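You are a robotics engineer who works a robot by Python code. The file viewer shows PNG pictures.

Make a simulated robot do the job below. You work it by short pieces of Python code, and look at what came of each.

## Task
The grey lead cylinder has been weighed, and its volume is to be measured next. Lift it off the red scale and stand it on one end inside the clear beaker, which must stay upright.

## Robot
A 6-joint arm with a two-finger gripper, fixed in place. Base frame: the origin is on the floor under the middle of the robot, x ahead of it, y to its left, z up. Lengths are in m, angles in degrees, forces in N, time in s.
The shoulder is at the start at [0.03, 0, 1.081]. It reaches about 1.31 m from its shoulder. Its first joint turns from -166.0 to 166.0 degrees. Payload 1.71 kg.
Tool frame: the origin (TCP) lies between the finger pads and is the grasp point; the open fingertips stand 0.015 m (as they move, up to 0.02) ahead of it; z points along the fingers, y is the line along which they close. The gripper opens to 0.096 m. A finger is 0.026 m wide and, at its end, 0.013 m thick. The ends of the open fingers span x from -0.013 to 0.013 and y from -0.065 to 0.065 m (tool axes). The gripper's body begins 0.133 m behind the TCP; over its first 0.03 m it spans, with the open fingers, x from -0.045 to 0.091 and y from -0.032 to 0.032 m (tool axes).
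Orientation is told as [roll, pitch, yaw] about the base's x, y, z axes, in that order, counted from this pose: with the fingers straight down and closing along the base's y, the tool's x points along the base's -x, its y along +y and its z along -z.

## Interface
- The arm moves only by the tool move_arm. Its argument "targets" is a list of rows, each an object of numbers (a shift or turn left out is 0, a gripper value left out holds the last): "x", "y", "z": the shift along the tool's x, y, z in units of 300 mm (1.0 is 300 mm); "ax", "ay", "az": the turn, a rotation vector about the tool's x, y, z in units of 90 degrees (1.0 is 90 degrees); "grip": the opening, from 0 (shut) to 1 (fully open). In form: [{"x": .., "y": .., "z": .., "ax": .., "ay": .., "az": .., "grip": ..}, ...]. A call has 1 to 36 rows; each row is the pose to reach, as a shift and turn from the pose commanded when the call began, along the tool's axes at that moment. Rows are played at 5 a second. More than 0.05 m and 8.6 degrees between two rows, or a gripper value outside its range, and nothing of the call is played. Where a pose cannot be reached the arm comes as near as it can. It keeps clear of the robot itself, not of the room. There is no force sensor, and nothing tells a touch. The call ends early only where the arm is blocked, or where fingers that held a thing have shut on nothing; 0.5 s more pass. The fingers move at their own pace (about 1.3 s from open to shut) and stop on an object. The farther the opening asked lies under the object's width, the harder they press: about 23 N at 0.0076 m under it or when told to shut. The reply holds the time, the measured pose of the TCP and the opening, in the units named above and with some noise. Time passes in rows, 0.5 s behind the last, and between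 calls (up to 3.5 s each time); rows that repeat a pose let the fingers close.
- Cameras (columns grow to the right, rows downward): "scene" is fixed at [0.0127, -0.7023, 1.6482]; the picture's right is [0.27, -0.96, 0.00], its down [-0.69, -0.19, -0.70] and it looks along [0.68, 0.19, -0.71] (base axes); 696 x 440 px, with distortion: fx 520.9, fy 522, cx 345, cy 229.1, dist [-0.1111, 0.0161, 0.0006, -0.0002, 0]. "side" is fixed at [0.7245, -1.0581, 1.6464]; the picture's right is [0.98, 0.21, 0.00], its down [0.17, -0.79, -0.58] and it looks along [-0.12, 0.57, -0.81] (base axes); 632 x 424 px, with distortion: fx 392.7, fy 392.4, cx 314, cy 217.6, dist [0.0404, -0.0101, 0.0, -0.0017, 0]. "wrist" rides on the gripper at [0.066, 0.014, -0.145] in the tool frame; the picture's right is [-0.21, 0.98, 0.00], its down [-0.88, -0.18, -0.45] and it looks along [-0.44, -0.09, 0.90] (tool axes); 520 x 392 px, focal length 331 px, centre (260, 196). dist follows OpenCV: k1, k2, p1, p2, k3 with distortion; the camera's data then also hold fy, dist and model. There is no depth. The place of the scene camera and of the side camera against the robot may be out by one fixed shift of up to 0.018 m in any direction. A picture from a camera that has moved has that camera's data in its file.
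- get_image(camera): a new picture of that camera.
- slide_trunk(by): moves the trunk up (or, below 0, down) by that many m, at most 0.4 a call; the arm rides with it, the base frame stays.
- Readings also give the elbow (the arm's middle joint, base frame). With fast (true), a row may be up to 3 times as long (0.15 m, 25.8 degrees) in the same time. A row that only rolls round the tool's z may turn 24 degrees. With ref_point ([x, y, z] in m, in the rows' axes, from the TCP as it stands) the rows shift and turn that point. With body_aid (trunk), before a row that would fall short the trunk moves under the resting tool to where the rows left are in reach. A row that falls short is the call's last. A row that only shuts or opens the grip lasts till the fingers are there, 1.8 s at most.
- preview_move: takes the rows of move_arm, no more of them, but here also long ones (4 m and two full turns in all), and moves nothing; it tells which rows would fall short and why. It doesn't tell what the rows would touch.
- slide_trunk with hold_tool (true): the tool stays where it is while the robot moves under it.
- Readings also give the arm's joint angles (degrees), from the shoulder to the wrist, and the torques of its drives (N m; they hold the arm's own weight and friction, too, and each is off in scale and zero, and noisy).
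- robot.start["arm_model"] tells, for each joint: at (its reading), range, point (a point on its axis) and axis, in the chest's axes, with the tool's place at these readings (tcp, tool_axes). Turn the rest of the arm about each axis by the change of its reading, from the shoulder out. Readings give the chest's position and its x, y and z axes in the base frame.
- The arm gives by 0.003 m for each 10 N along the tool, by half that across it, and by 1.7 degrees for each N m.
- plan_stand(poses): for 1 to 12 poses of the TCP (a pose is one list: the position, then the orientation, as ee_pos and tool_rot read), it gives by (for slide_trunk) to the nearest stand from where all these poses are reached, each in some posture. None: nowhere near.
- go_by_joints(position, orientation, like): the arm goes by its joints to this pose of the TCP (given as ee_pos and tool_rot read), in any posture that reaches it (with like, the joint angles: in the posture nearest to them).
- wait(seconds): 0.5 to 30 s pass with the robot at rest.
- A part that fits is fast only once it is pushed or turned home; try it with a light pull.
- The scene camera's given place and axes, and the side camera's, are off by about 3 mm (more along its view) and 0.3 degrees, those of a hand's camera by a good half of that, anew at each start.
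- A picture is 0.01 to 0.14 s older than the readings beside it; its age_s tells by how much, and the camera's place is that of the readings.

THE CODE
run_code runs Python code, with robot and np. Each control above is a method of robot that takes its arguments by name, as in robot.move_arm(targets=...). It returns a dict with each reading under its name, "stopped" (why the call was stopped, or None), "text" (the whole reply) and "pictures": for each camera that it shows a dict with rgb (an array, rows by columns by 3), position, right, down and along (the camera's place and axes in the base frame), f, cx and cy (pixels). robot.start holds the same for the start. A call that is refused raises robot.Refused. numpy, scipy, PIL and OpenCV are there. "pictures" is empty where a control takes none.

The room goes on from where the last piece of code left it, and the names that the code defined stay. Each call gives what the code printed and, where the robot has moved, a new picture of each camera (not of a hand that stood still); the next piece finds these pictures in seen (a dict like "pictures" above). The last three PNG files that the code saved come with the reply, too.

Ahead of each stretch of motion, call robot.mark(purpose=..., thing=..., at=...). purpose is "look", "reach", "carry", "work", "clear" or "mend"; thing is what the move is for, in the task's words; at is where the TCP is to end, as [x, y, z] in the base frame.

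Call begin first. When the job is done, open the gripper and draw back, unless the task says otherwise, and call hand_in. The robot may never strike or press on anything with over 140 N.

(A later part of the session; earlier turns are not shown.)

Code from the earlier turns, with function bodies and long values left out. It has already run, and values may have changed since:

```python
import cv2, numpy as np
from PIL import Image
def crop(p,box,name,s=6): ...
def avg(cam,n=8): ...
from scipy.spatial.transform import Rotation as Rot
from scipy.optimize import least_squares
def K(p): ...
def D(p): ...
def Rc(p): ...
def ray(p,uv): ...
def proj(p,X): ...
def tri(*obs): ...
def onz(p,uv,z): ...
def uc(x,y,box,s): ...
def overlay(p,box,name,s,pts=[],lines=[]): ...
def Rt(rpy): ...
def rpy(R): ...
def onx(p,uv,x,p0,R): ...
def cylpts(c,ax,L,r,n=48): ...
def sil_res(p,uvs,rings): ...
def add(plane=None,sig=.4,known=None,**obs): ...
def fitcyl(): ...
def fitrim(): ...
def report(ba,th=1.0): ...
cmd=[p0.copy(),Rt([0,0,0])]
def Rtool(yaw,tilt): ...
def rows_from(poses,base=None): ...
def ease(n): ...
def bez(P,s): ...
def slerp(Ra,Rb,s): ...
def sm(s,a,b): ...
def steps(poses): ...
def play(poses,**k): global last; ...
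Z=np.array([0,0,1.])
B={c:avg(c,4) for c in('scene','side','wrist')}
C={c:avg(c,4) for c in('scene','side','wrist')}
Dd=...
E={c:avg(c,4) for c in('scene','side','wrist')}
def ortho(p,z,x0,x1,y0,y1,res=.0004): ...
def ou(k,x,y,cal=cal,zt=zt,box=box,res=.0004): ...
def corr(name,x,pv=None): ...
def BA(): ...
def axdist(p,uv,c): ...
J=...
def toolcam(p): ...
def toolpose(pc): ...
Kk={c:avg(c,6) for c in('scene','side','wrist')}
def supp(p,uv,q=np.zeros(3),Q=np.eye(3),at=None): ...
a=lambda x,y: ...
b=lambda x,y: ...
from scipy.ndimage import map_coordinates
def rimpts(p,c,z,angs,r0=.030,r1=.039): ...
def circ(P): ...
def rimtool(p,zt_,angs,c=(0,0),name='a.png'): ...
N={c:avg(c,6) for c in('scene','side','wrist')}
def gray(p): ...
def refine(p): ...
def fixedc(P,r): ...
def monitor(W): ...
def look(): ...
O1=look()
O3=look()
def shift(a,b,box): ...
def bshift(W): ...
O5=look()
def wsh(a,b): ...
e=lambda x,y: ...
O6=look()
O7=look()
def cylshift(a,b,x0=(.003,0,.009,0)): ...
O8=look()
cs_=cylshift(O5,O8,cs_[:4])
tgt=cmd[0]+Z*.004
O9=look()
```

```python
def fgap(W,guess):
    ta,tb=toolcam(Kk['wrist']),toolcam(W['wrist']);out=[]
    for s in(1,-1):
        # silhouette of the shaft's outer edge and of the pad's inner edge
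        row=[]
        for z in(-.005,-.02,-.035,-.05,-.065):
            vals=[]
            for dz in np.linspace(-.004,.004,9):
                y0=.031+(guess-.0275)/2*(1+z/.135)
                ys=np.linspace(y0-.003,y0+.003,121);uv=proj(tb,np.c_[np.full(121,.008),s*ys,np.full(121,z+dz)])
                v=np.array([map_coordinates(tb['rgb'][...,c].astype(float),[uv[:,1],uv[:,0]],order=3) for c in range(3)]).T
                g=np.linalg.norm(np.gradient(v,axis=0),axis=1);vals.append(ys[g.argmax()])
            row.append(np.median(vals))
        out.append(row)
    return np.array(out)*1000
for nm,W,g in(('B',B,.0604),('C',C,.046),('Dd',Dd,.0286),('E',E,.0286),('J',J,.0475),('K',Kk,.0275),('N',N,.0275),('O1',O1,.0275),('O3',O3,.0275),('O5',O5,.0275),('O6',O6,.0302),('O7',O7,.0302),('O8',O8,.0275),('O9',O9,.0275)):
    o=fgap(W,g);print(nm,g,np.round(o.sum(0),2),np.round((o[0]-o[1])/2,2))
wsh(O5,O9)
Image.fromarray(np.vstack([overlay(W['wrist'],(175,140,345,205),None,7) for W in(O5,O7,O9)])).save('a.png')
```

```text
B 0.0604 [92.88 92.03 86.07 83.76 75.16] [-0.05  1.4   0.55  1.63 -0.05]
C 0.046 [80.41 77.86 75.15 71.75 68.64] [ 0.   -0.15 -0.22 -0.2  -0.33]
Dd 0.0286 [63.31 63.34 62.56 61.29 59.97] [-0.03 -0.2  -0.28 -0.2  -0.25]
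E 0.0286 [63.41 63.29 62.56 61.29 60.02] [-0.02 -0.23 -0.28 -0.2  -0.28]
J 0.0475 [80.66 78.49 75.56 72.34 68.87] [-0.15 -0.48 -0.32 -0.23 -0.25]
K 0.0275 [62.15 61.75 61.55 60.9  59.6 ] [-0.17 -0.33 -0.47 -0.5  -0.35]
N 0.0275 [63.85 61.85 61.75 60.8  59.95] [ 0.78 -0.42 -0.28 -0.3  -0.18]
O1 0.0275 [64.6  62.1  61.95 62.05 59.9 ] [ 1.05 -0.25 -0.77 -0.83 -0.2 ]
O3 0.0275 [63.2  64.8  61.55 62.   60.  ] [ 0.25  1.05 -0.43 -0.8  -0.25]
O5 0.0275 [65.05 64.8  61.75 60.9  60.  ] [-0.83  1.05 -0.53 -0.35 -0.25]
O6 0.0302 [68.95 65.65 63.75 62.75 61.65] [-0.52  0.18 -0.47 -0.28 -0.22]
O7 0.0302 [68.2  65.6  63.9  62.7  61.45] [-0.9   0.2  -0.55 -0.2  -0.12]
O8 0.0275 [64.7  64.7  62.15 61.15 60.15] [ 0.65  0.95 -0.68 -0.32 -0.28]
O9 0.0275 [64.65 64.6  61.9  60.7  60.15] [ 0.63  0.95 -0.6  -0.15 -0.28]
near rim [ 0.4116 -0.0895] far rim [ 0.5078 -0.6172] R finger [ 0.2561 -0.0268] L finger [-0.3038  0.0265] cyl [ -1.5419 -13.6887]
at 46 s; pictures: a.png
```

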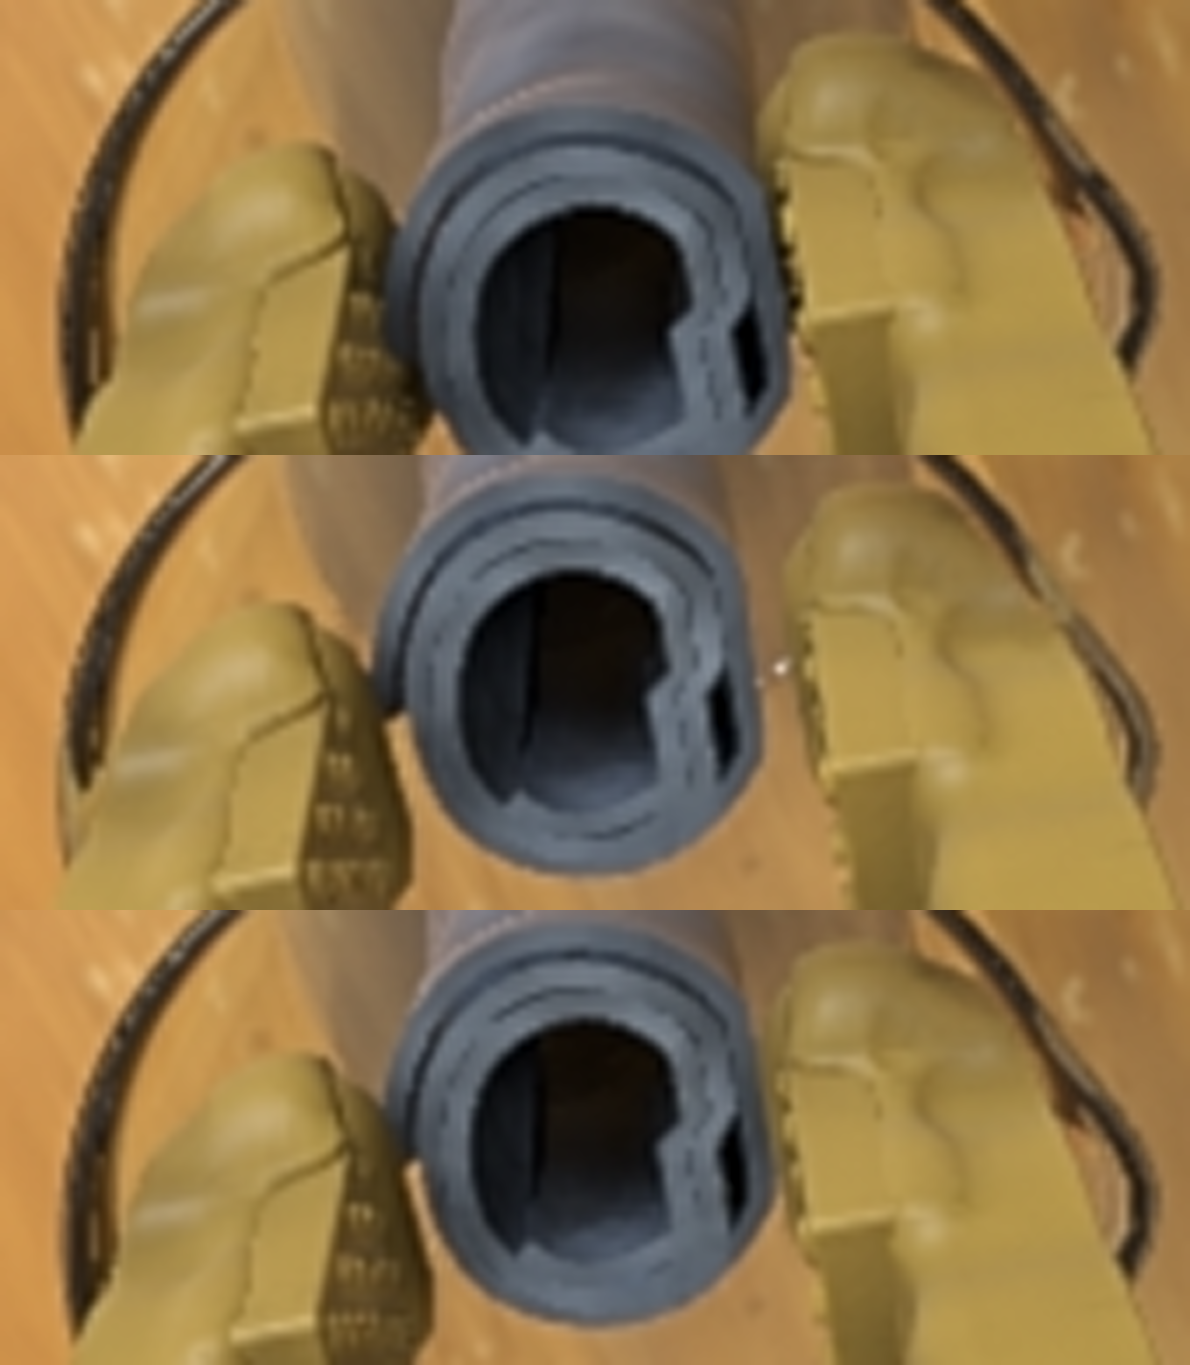

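```python
robot.mark(purpose='mend',thing='clear beaker',at=[float(v) for v in cmd[0]])
play([(cmd[0],cmd[1],.019)])
P1=look();rP1=last;cc=monitor(P1);bshift(P1);wsh(O9,P1);cs2=cylshift(O5,P1,cs_[:4])
crop(P1['wrist'],(160,70,360,270),'b.png',5)
```

```text
time: 47.5
ee_pos: [0.8675, -0.4911, 0.8522]
tool_rot: [0.0, 0.1, -55.8]
gripper_width: 0.0263
joint angles: [30.9, 61.8, 0.0, 115.4, 0.4, 89.3, 24.8]
joint torques: [1.47, -63.94, -0.28, -13.04, 0.22, -0.13, -0.04]
elbow: [0.4072, -0.2266, 1.3181]
joints allow a turn about the tool's z of: [140.0, -190.0]
trunk travel left (down, up): [-0.248, 0.142]
chest position: [0.0167, -0.0005, 1.0809]
chest axes: [[0.9999, 0.0, -0.016], [0.0, 1.0, 0.0001], [0.016, -0.0001, 0.9999]]
cmd [ 0.8692 -0.4917  0.8543] [  0.   0. -56.] stopped None
tool by table [ 0.8688 -0.4919  0.8536] [ -0.1031   0.123  -55.7596] 120 0.08
rim in tool mm [ 0.0592 -1.524 ] world [ 0.8675 -0.4927  0.8545]
scene rim moved mm [-0.2285 -0.4445]
side rim moved mm [-3.906  -4.5416]
beaker px [0.2094 0.3458] [-0.254  -0.1584]
near rim [-1.1028 -1.7744] far rim [-1.9058 -0.6945] R finger [-1.2812  0.309 ] L finger [ 1.3472 -0.2963] cyl [-1.6031 -1.2077]
cyl top shift mm [ 5.177  -0.3009  7.8903] 5.258531754343001
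at 48 s; pictures: scene, wrist, side, a.png, c.png, b.png
```

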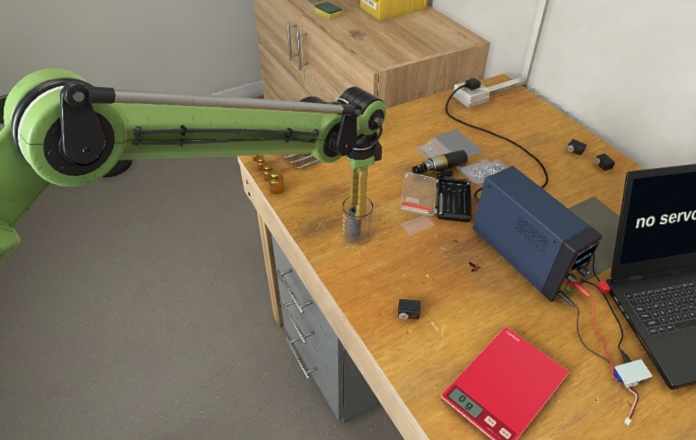

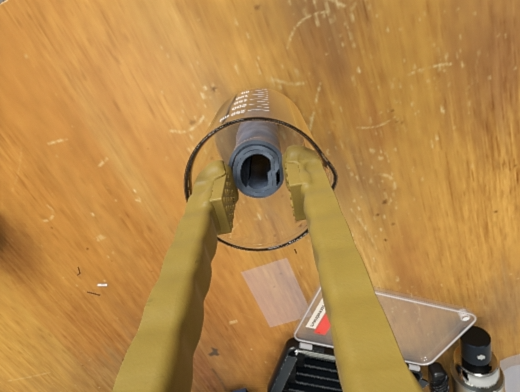

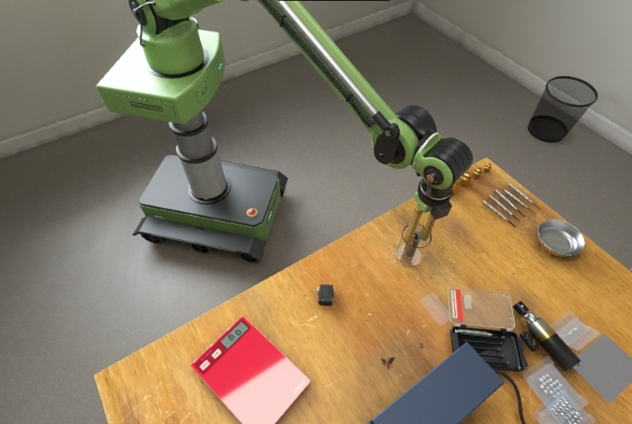

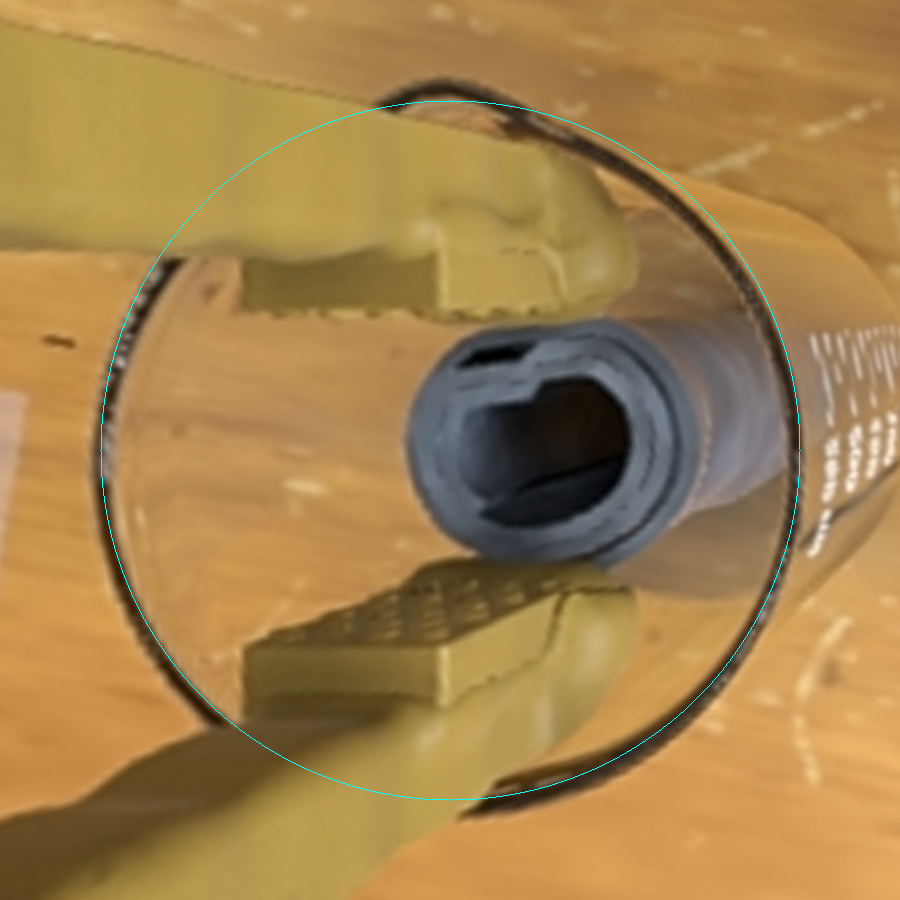

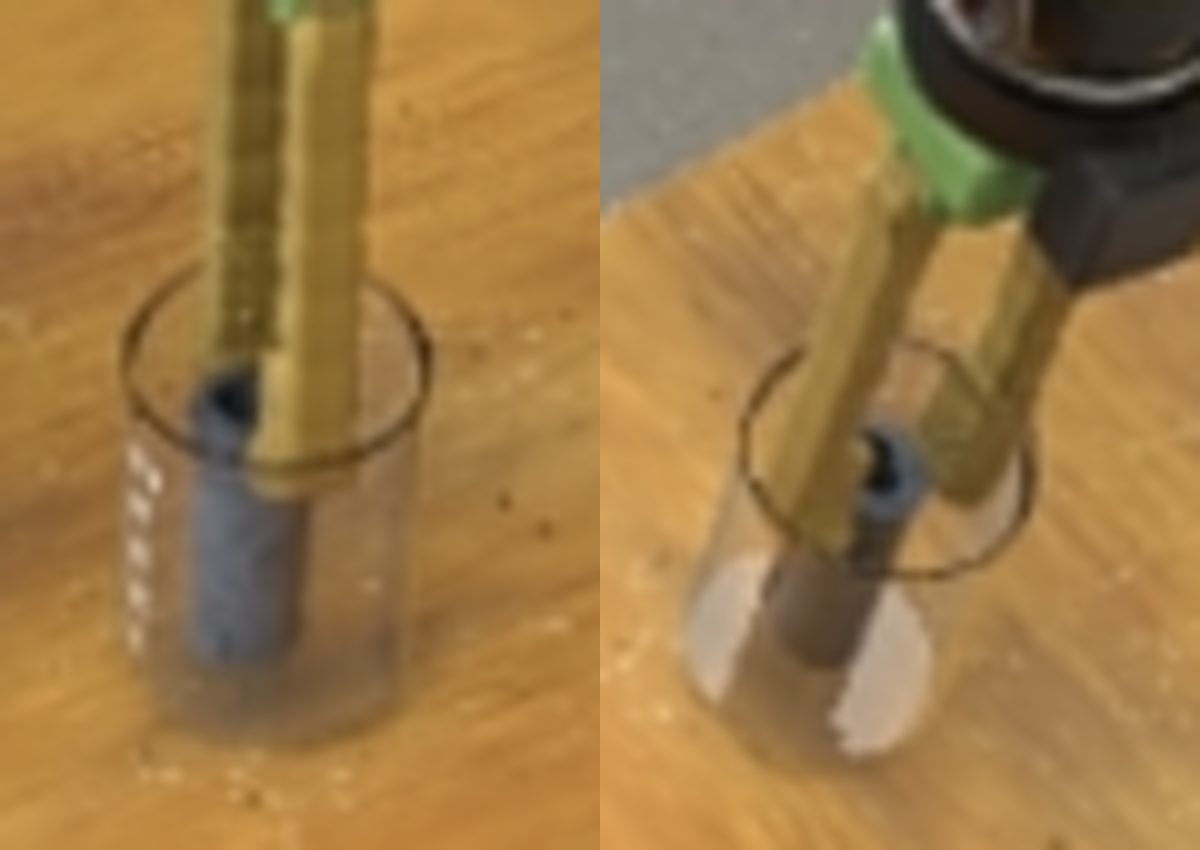

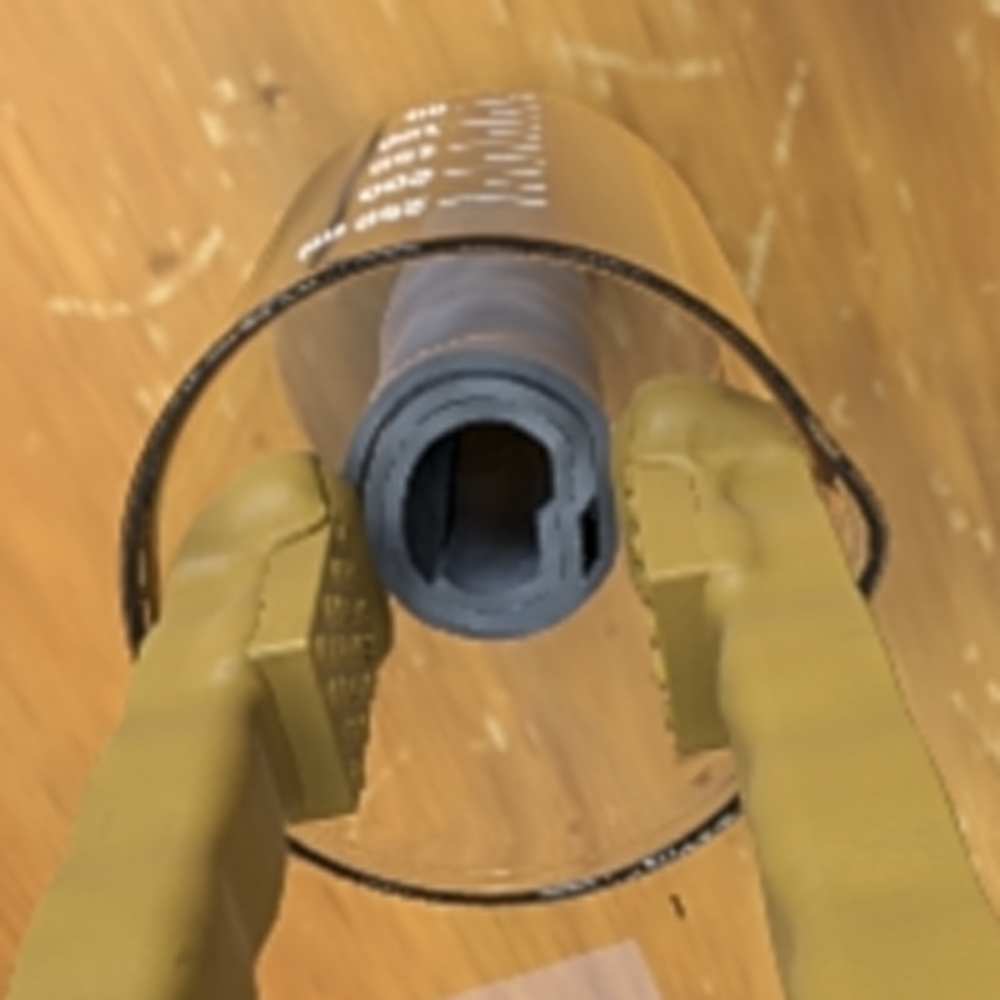

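```python
tgt=cmd[0]+Z*.002
robot.mark(purpose='clear',thing='grey lead cylinder',at=[float(v) for v in tgt])
play([(bez([cmd[0],tgt],s),cmd[1],None) for s in ease(2)]+[(tgt,cmd[1],.0290)])
P2=look();rP2=last;cc=monitor(P2);bshift(P2);wsh(O5,P2);cs3=cylshift(O5,P2,cs2[:4]+[0,0,.005,0])
crop(P2['wrist'],(160,70,360,270),'b.png',5)
```

```text
time: 48.4
ee_pos: [0.8683, -0.4912, 0.8556]
tool_rot: [-0.1, 0.1, -55.8]
gripper_width: 0.0274
joint angles: [30.9, 61.8, 0.0, 115.1, 0.4, 89.4, 24.9]
joint torques: [0.96, -63.64, -0.42, -13.39, 0.27, -0.24, -0.09]
elbow: [0.4072, -0.2266, 1.3181]
joints allow a turn about the tool's z of: [140.0, -190.0]
trunk travel left (down, up): [-0.248, 0.142]
chest position: [0.0166, -0.0005, 1.0809]
chest axes: [[0.9999, 0.0, -0.0159], [0.0, 1.0, 0.0001], [0.0159, -0.0001, 0.9999]]
cmd [ 0.8692 -0.4917  0.8563] [  0.   0. -56.] stopped None
tool by table [ 0.8693 -0.492   0.856 ] [ -0.2177   0.1707 -55.7673] 120 0.08
rim in tool mm [ 0.3254 -1.0945] world [ 0.8682 -0.4924  0.8545]
scene rim moved mm [-0.4433 -0.4991]
side rim moved mm [-1.3317 -1.6566]
beaker px [0.0697 0.1357] [ 0.0197 -0.1809]
near rim [ 0.7094 -3.8261] far rim [-5.3081 -1.5891] R finger [ 0.8015 -0.2141] L finger [-0.8977  0.0569] cyl [ -0.6709 -18.2134]
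cyl top shift mm [ 4.3544  0.6086 14.4621] 6.24260914820278
at 48 s; pictures: scene, wrist, side, a.png, c.png, b.png
```

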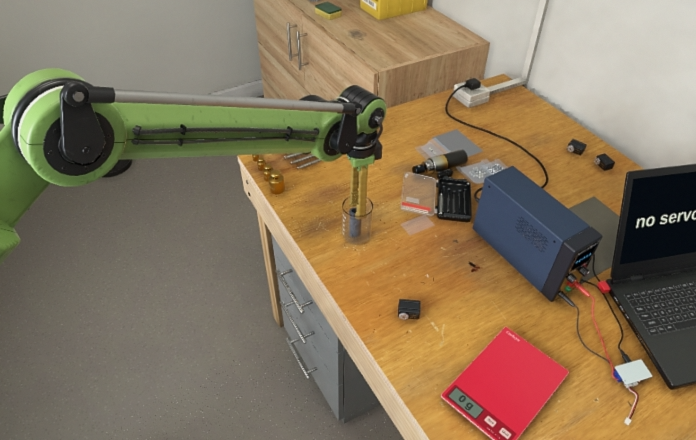

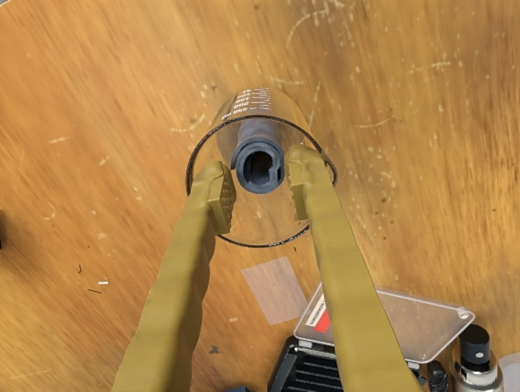

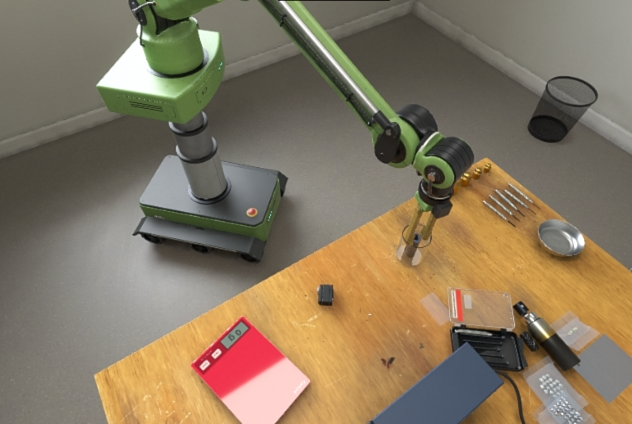

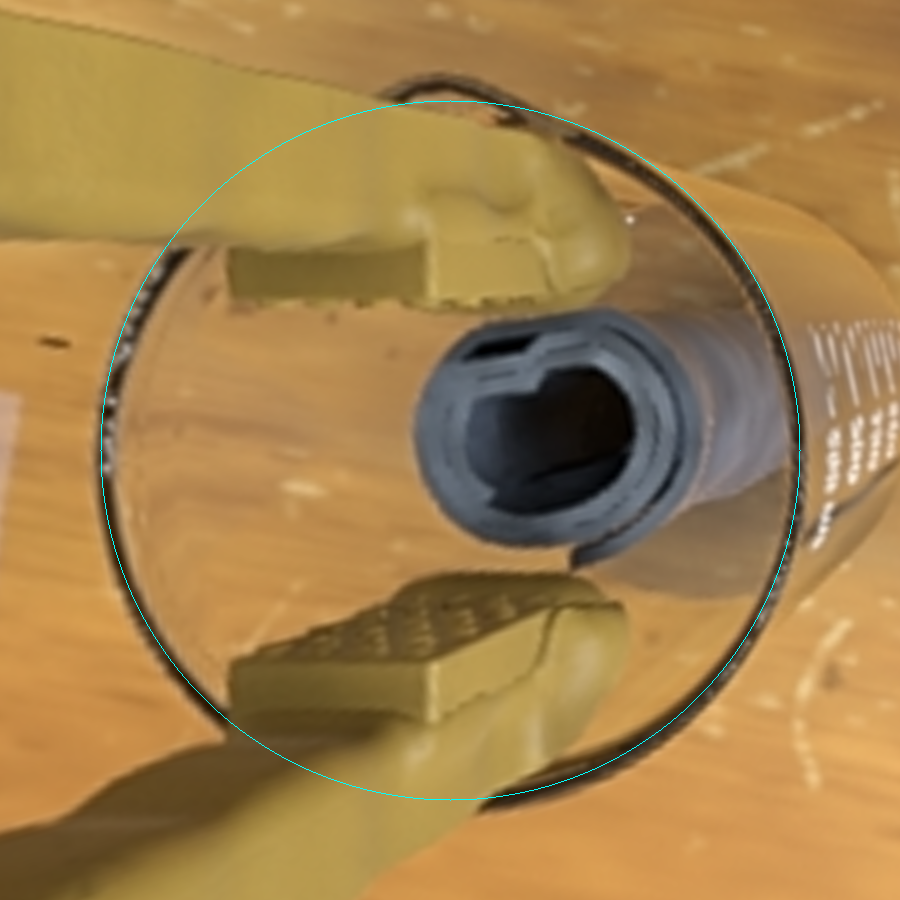

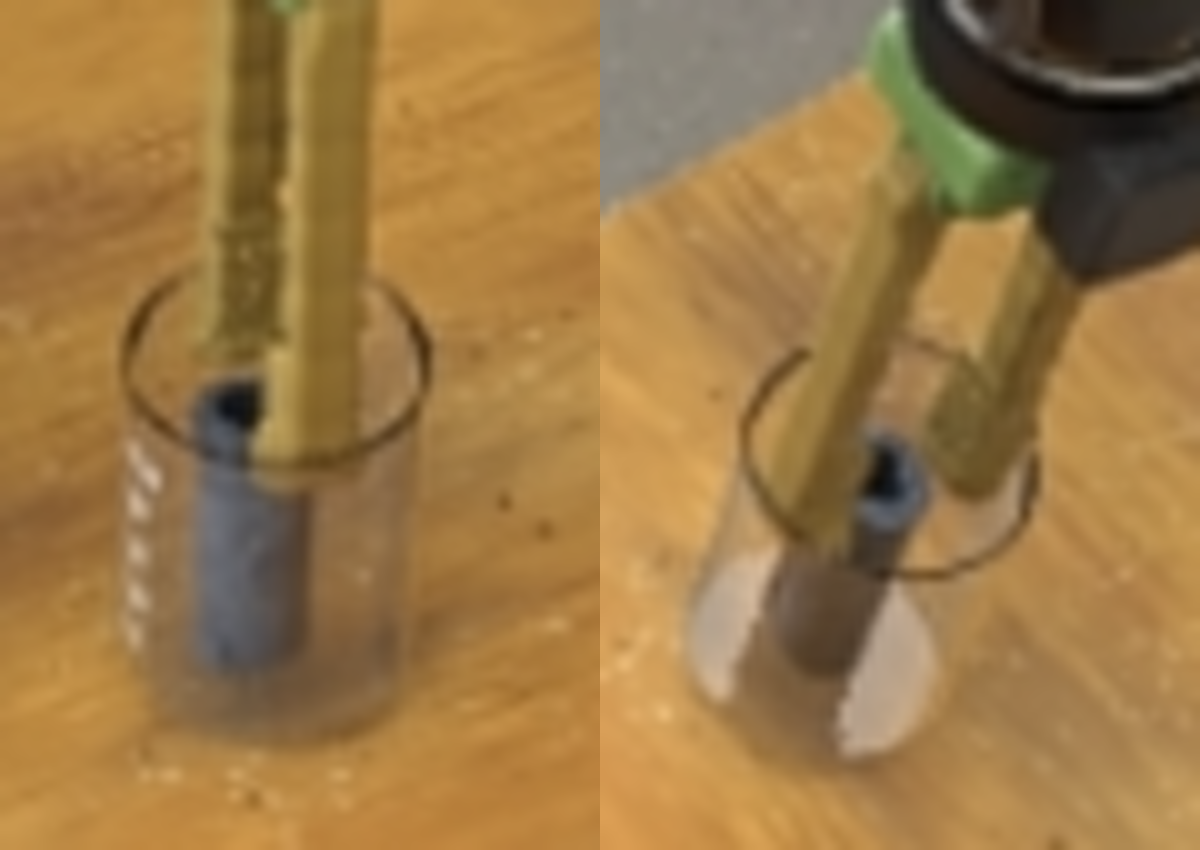

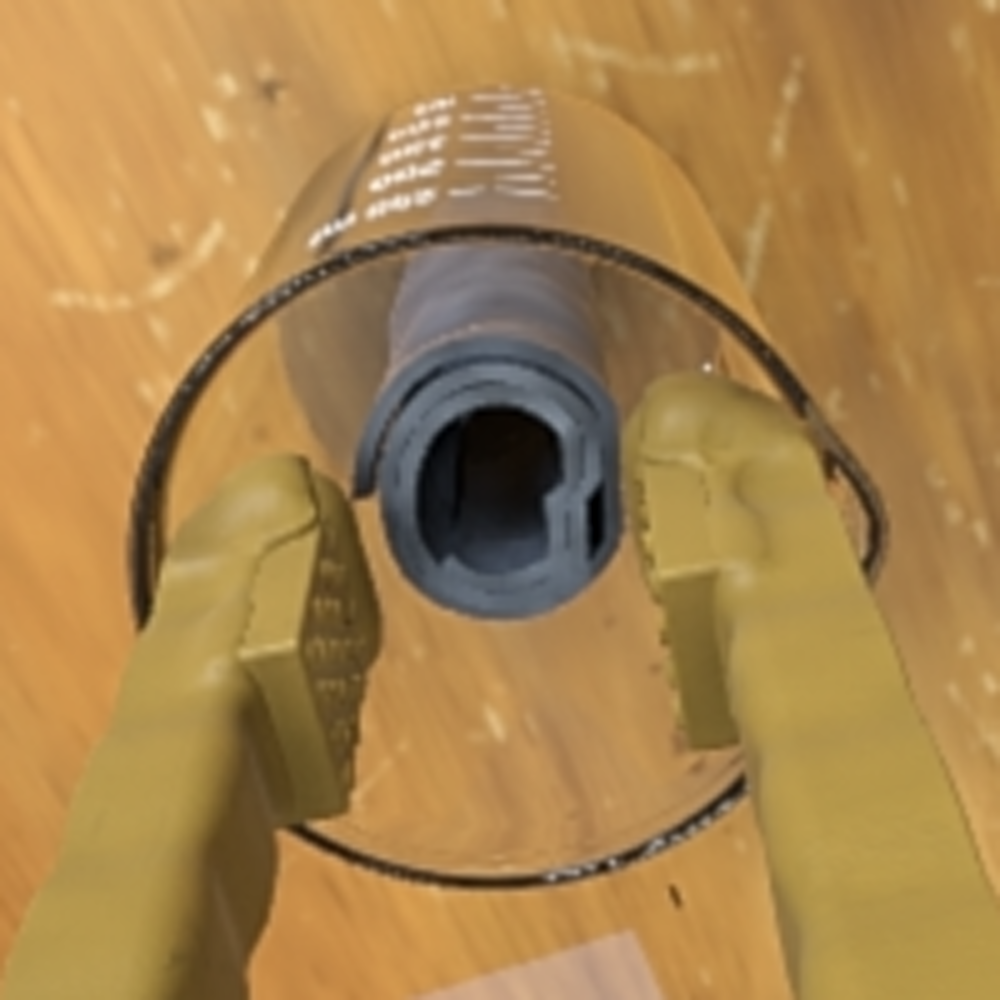

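```python
robot.mark(purpose='clear',thing='grey lead cylinder',at=[float(cmd[0][0]),float(cmd[0][1]),.98])
tgt=cmd[0]+Z*.006
play([(cmd[0],cmd[1],.0250)]+[(bez([cmd[0],tgt],s),cmd[1],None) for s in ease(3)])
P3=look();rP3=last;cc=monitor(P3);bshift(P3);wsh(O5,P3);cs4=cylshift(O5,P3,cs3[:4]+[0,0,.005,0])
crop(P3['wrist'],(160,70,360,270),'b.png',5)
```

```text
time: 49.8
ee_pos: [0.8677, -0.4915, 0.8604]
tool_rot: [-0.1, 0.2, -55.8]
gripper_width: 0.0246
joint angles: [30.9, 61.4, 0.0, 114.6, 0.3, 89.5, 24.9]
joint torques: [0.79, -62.1, -0.3, -12.86, 0.16, 0.07, -0.11]
elbow: [0.4045, -0.2239, 1.3198]
joints allow a turn about the tool's z of: [140.0, -190.0]
trunk travel left (down, up): [-0.248, 0.142]
chest position: [0.0166, -0.0005, 1.0809]
chest axes: [[0.9999, 0.0, -0.0159], [0.0, 1.0, 0.0001], [0.0159, -0.0001, 0.9999]]
cmd [ 0.8692 -0.4917  0.8623] [  0.   0. -56.] stopped None
tool by table [ 0.8695 -0.4915  0.8618] [ -0.2664   0.2042 -55.7743] 120 0.05
rim in tool mm [ 0.0247 -1.5949] world [ 0.8682 -0.4924  0.8545]
scene rim moved mm [ 0.2727 -0.1562]
side rim moved mm [-0.6035  0.1883]
beaker px [0.0659 0.1693] [-0.0592 -0.2005]
near rim [-0.6773 -0.7915] far rim [2.2637 1.7791] R finger [-1.7813  0.2484] L finger [ 1.6479 -0.2815] cyl [-5.5082 19.7467]
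cyl top shift mm [ 4.2474  0.1575 19.6181] 6.3043808317895165
at 50 s; pictures: scene, wrist, side, a.png, c.png, b.png
```

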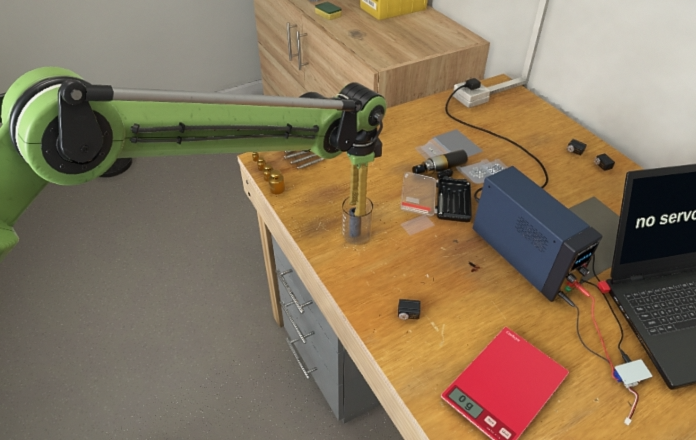

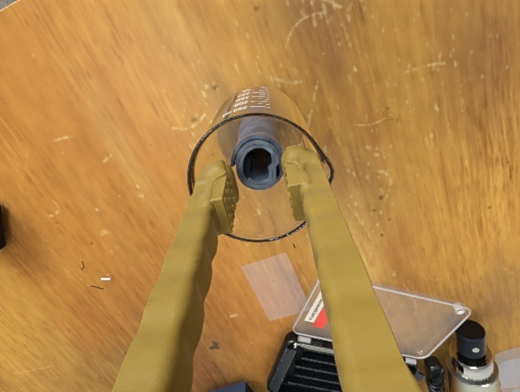

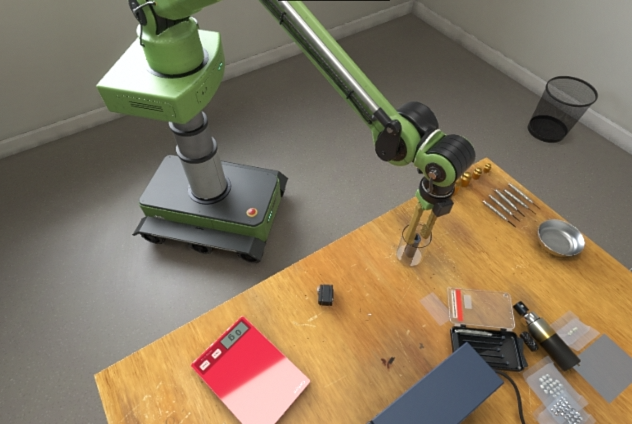

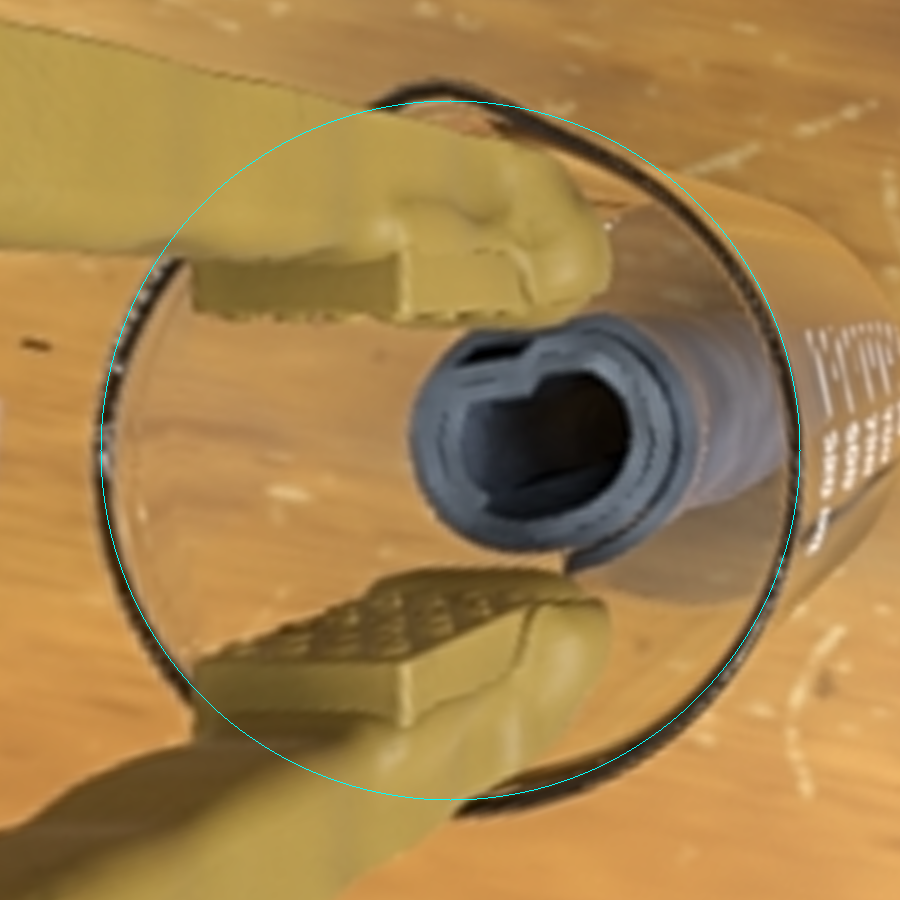

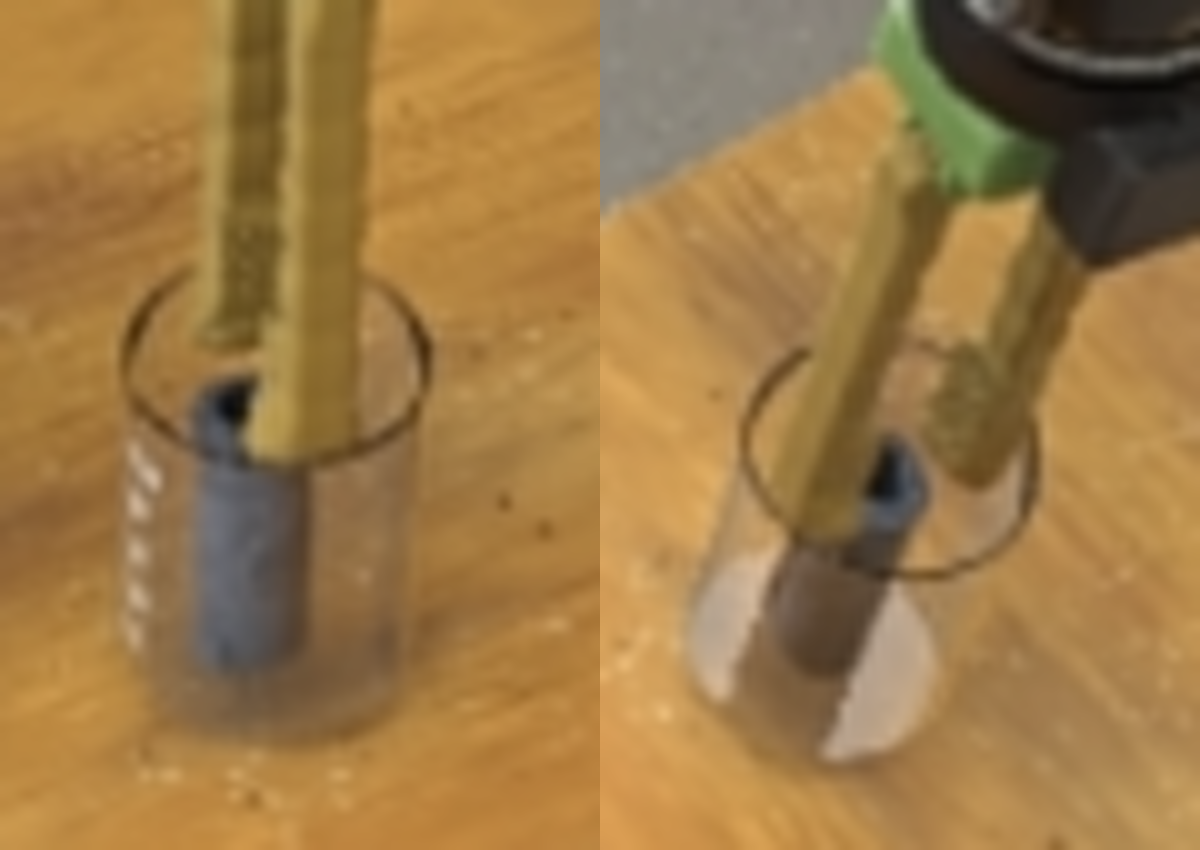

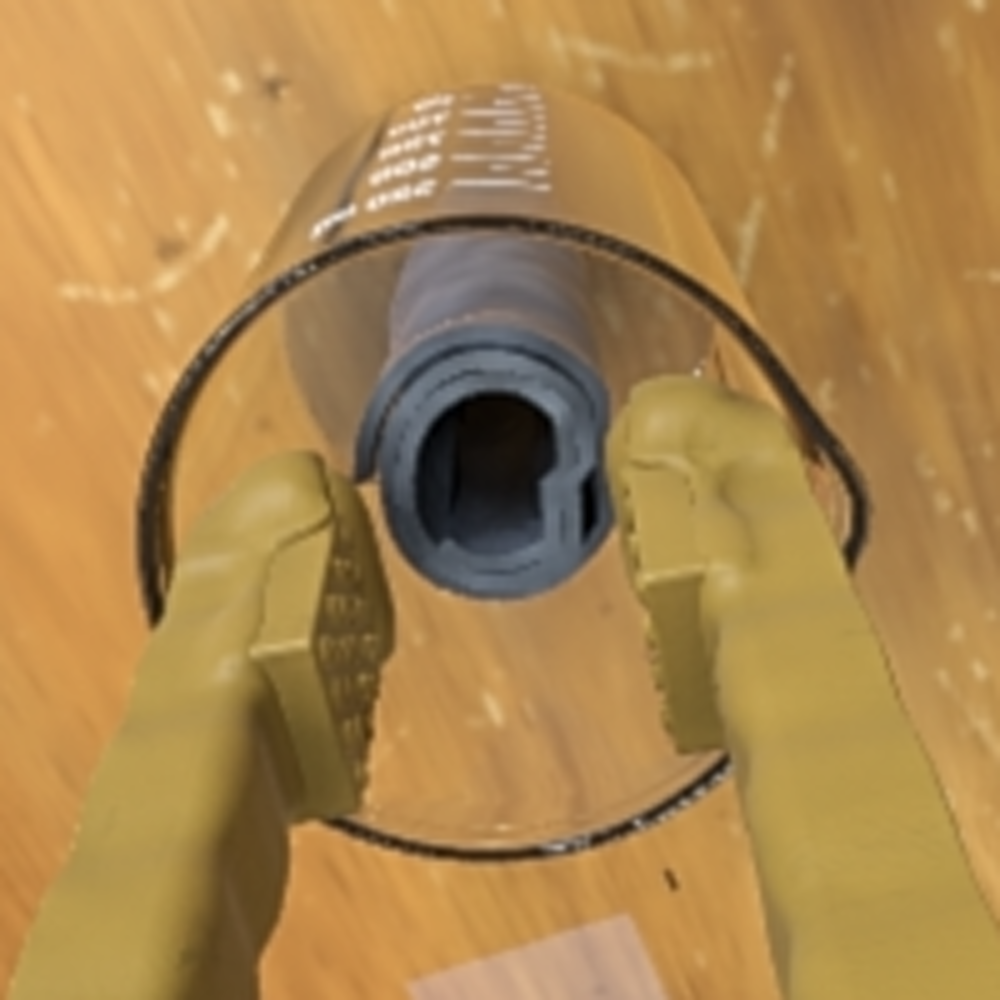

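```python
tgt=cmd[0]+Z*.14
robot.mark(purpose='clear',thing='clear beaker',at=[float(v) for v in tgt])
path=[]
for s in ease(14):
    q=bez([cmd[0],tgt],s);path.append((q,cmd[1],.096 if q[2]>.915 else None))
play(path)
Q_=look();bshift(Q_)
crop(Q_['scene'],(325,180,395,255),'a.png',11)
crop(Q_['side'],(380,210,450,280),'b.png',11)
crop(Q_['wrist'],(190,50,330,180),'c.png',7)
```

```text
time: 52.9
ee_pos: [0.868, -0.4903, 1.0014]
tool_rot: [-0.2, -0.2, -55.8]
gripper_width: 0.0959
joint angles: [30.9, 54.2, 0.0, 103.2, 0.2, 89.2, 24.9]
joint torques: [1.07, -61.46, -0.22, -13.54, 0.07, -0.09, -0.01]
elbow: [0.3784, -0.2073, 1.371]
joints allow a turn about the tool's z of: [140.0, -190.0]
trunk travel left (down, up): [-0.248, 0.142]
chest position: [0.0165, -0.0004, 1.0809]
chest axes: [[0.9999, 0.0, -0.0158], [0.0, 1.0, 0.0], [0.0158, 0.0, 0.9999]]
cmd [ 0.8692 -0.4917  1.0023] [  0.   0. -56.] stopped None
beaker px [0.0469 0.1795] [-0.1201 -0.151 ]
at 53 s; pictures: scene, wrist, side, a.png, b.png, c.png
```

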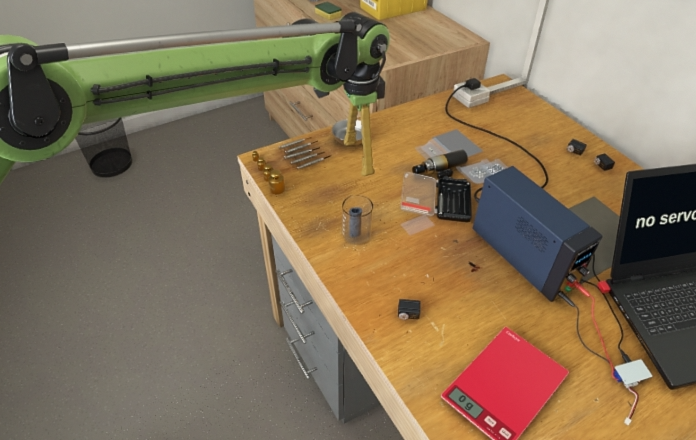

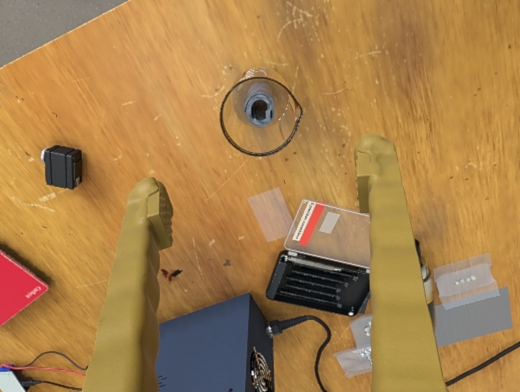

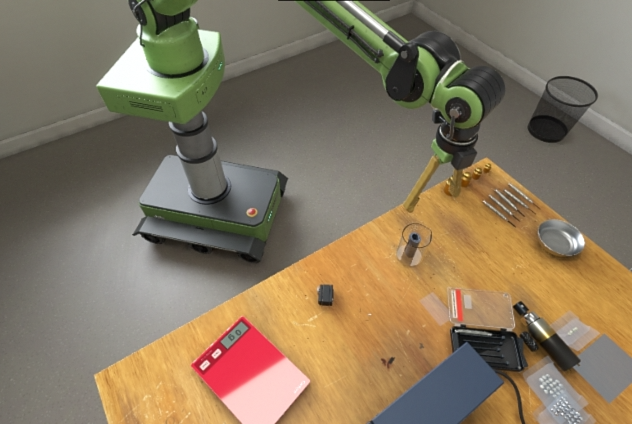

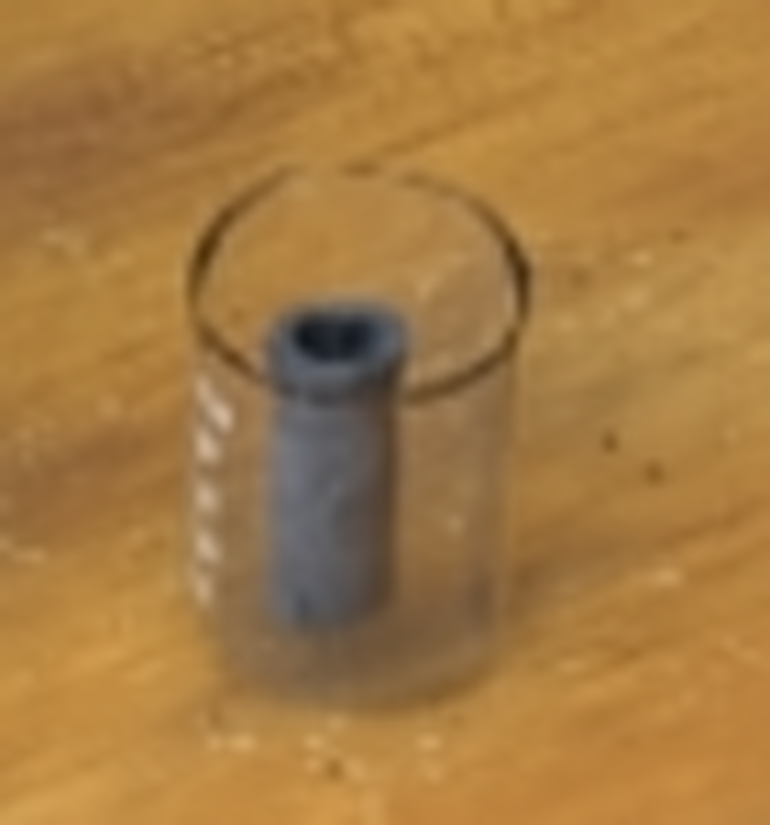

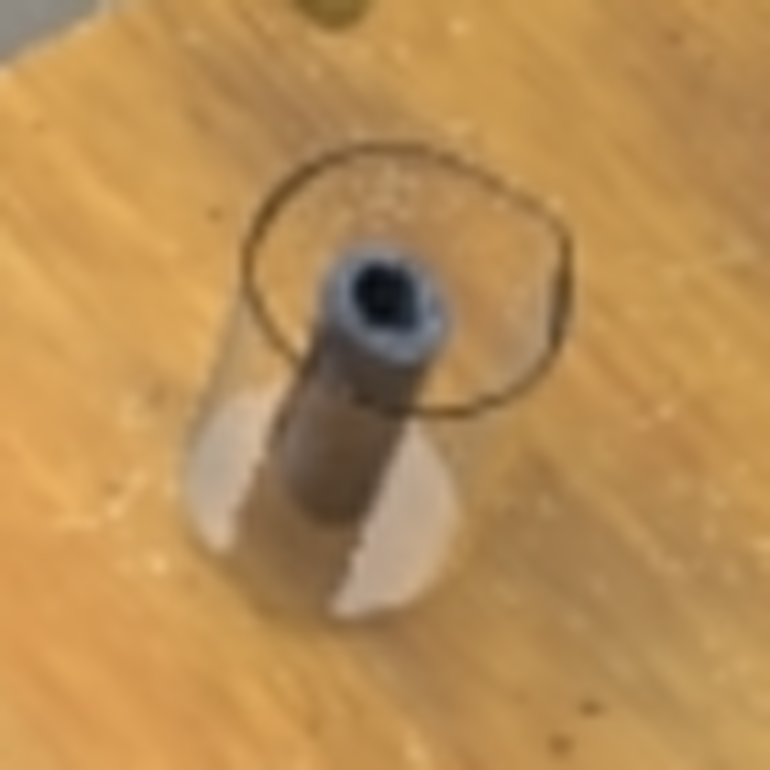

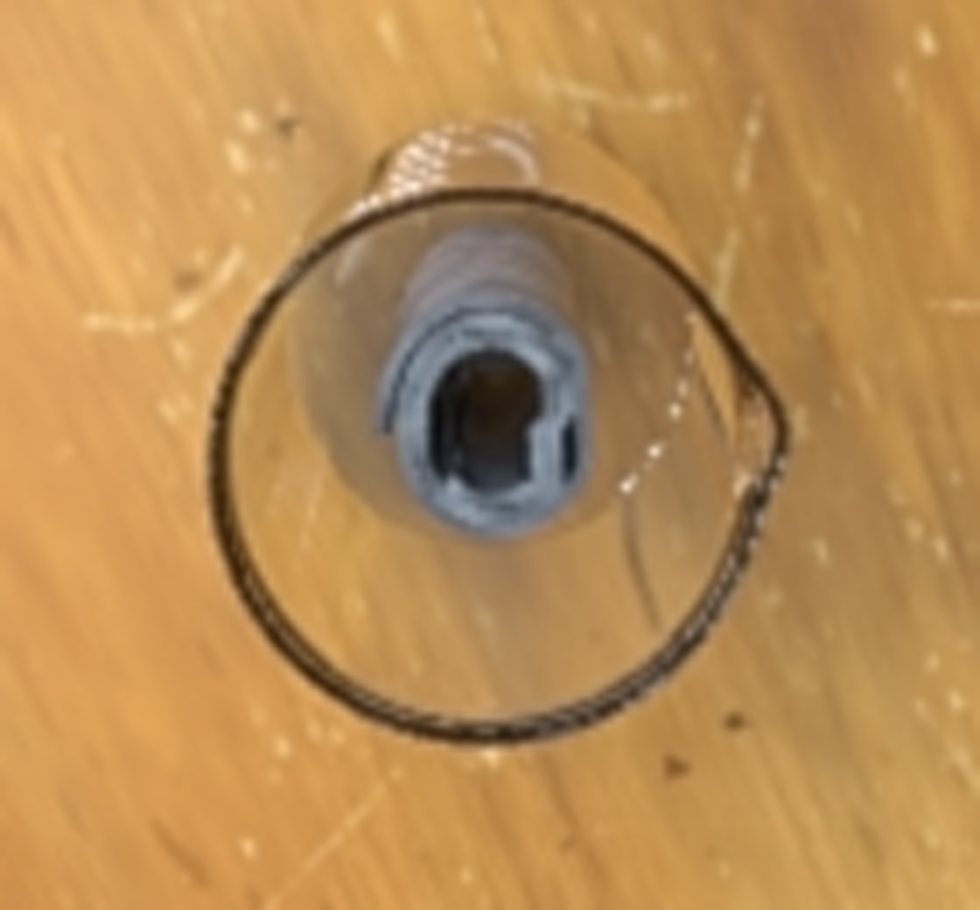

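Request:
hand_in()

```text
Handed in.
```

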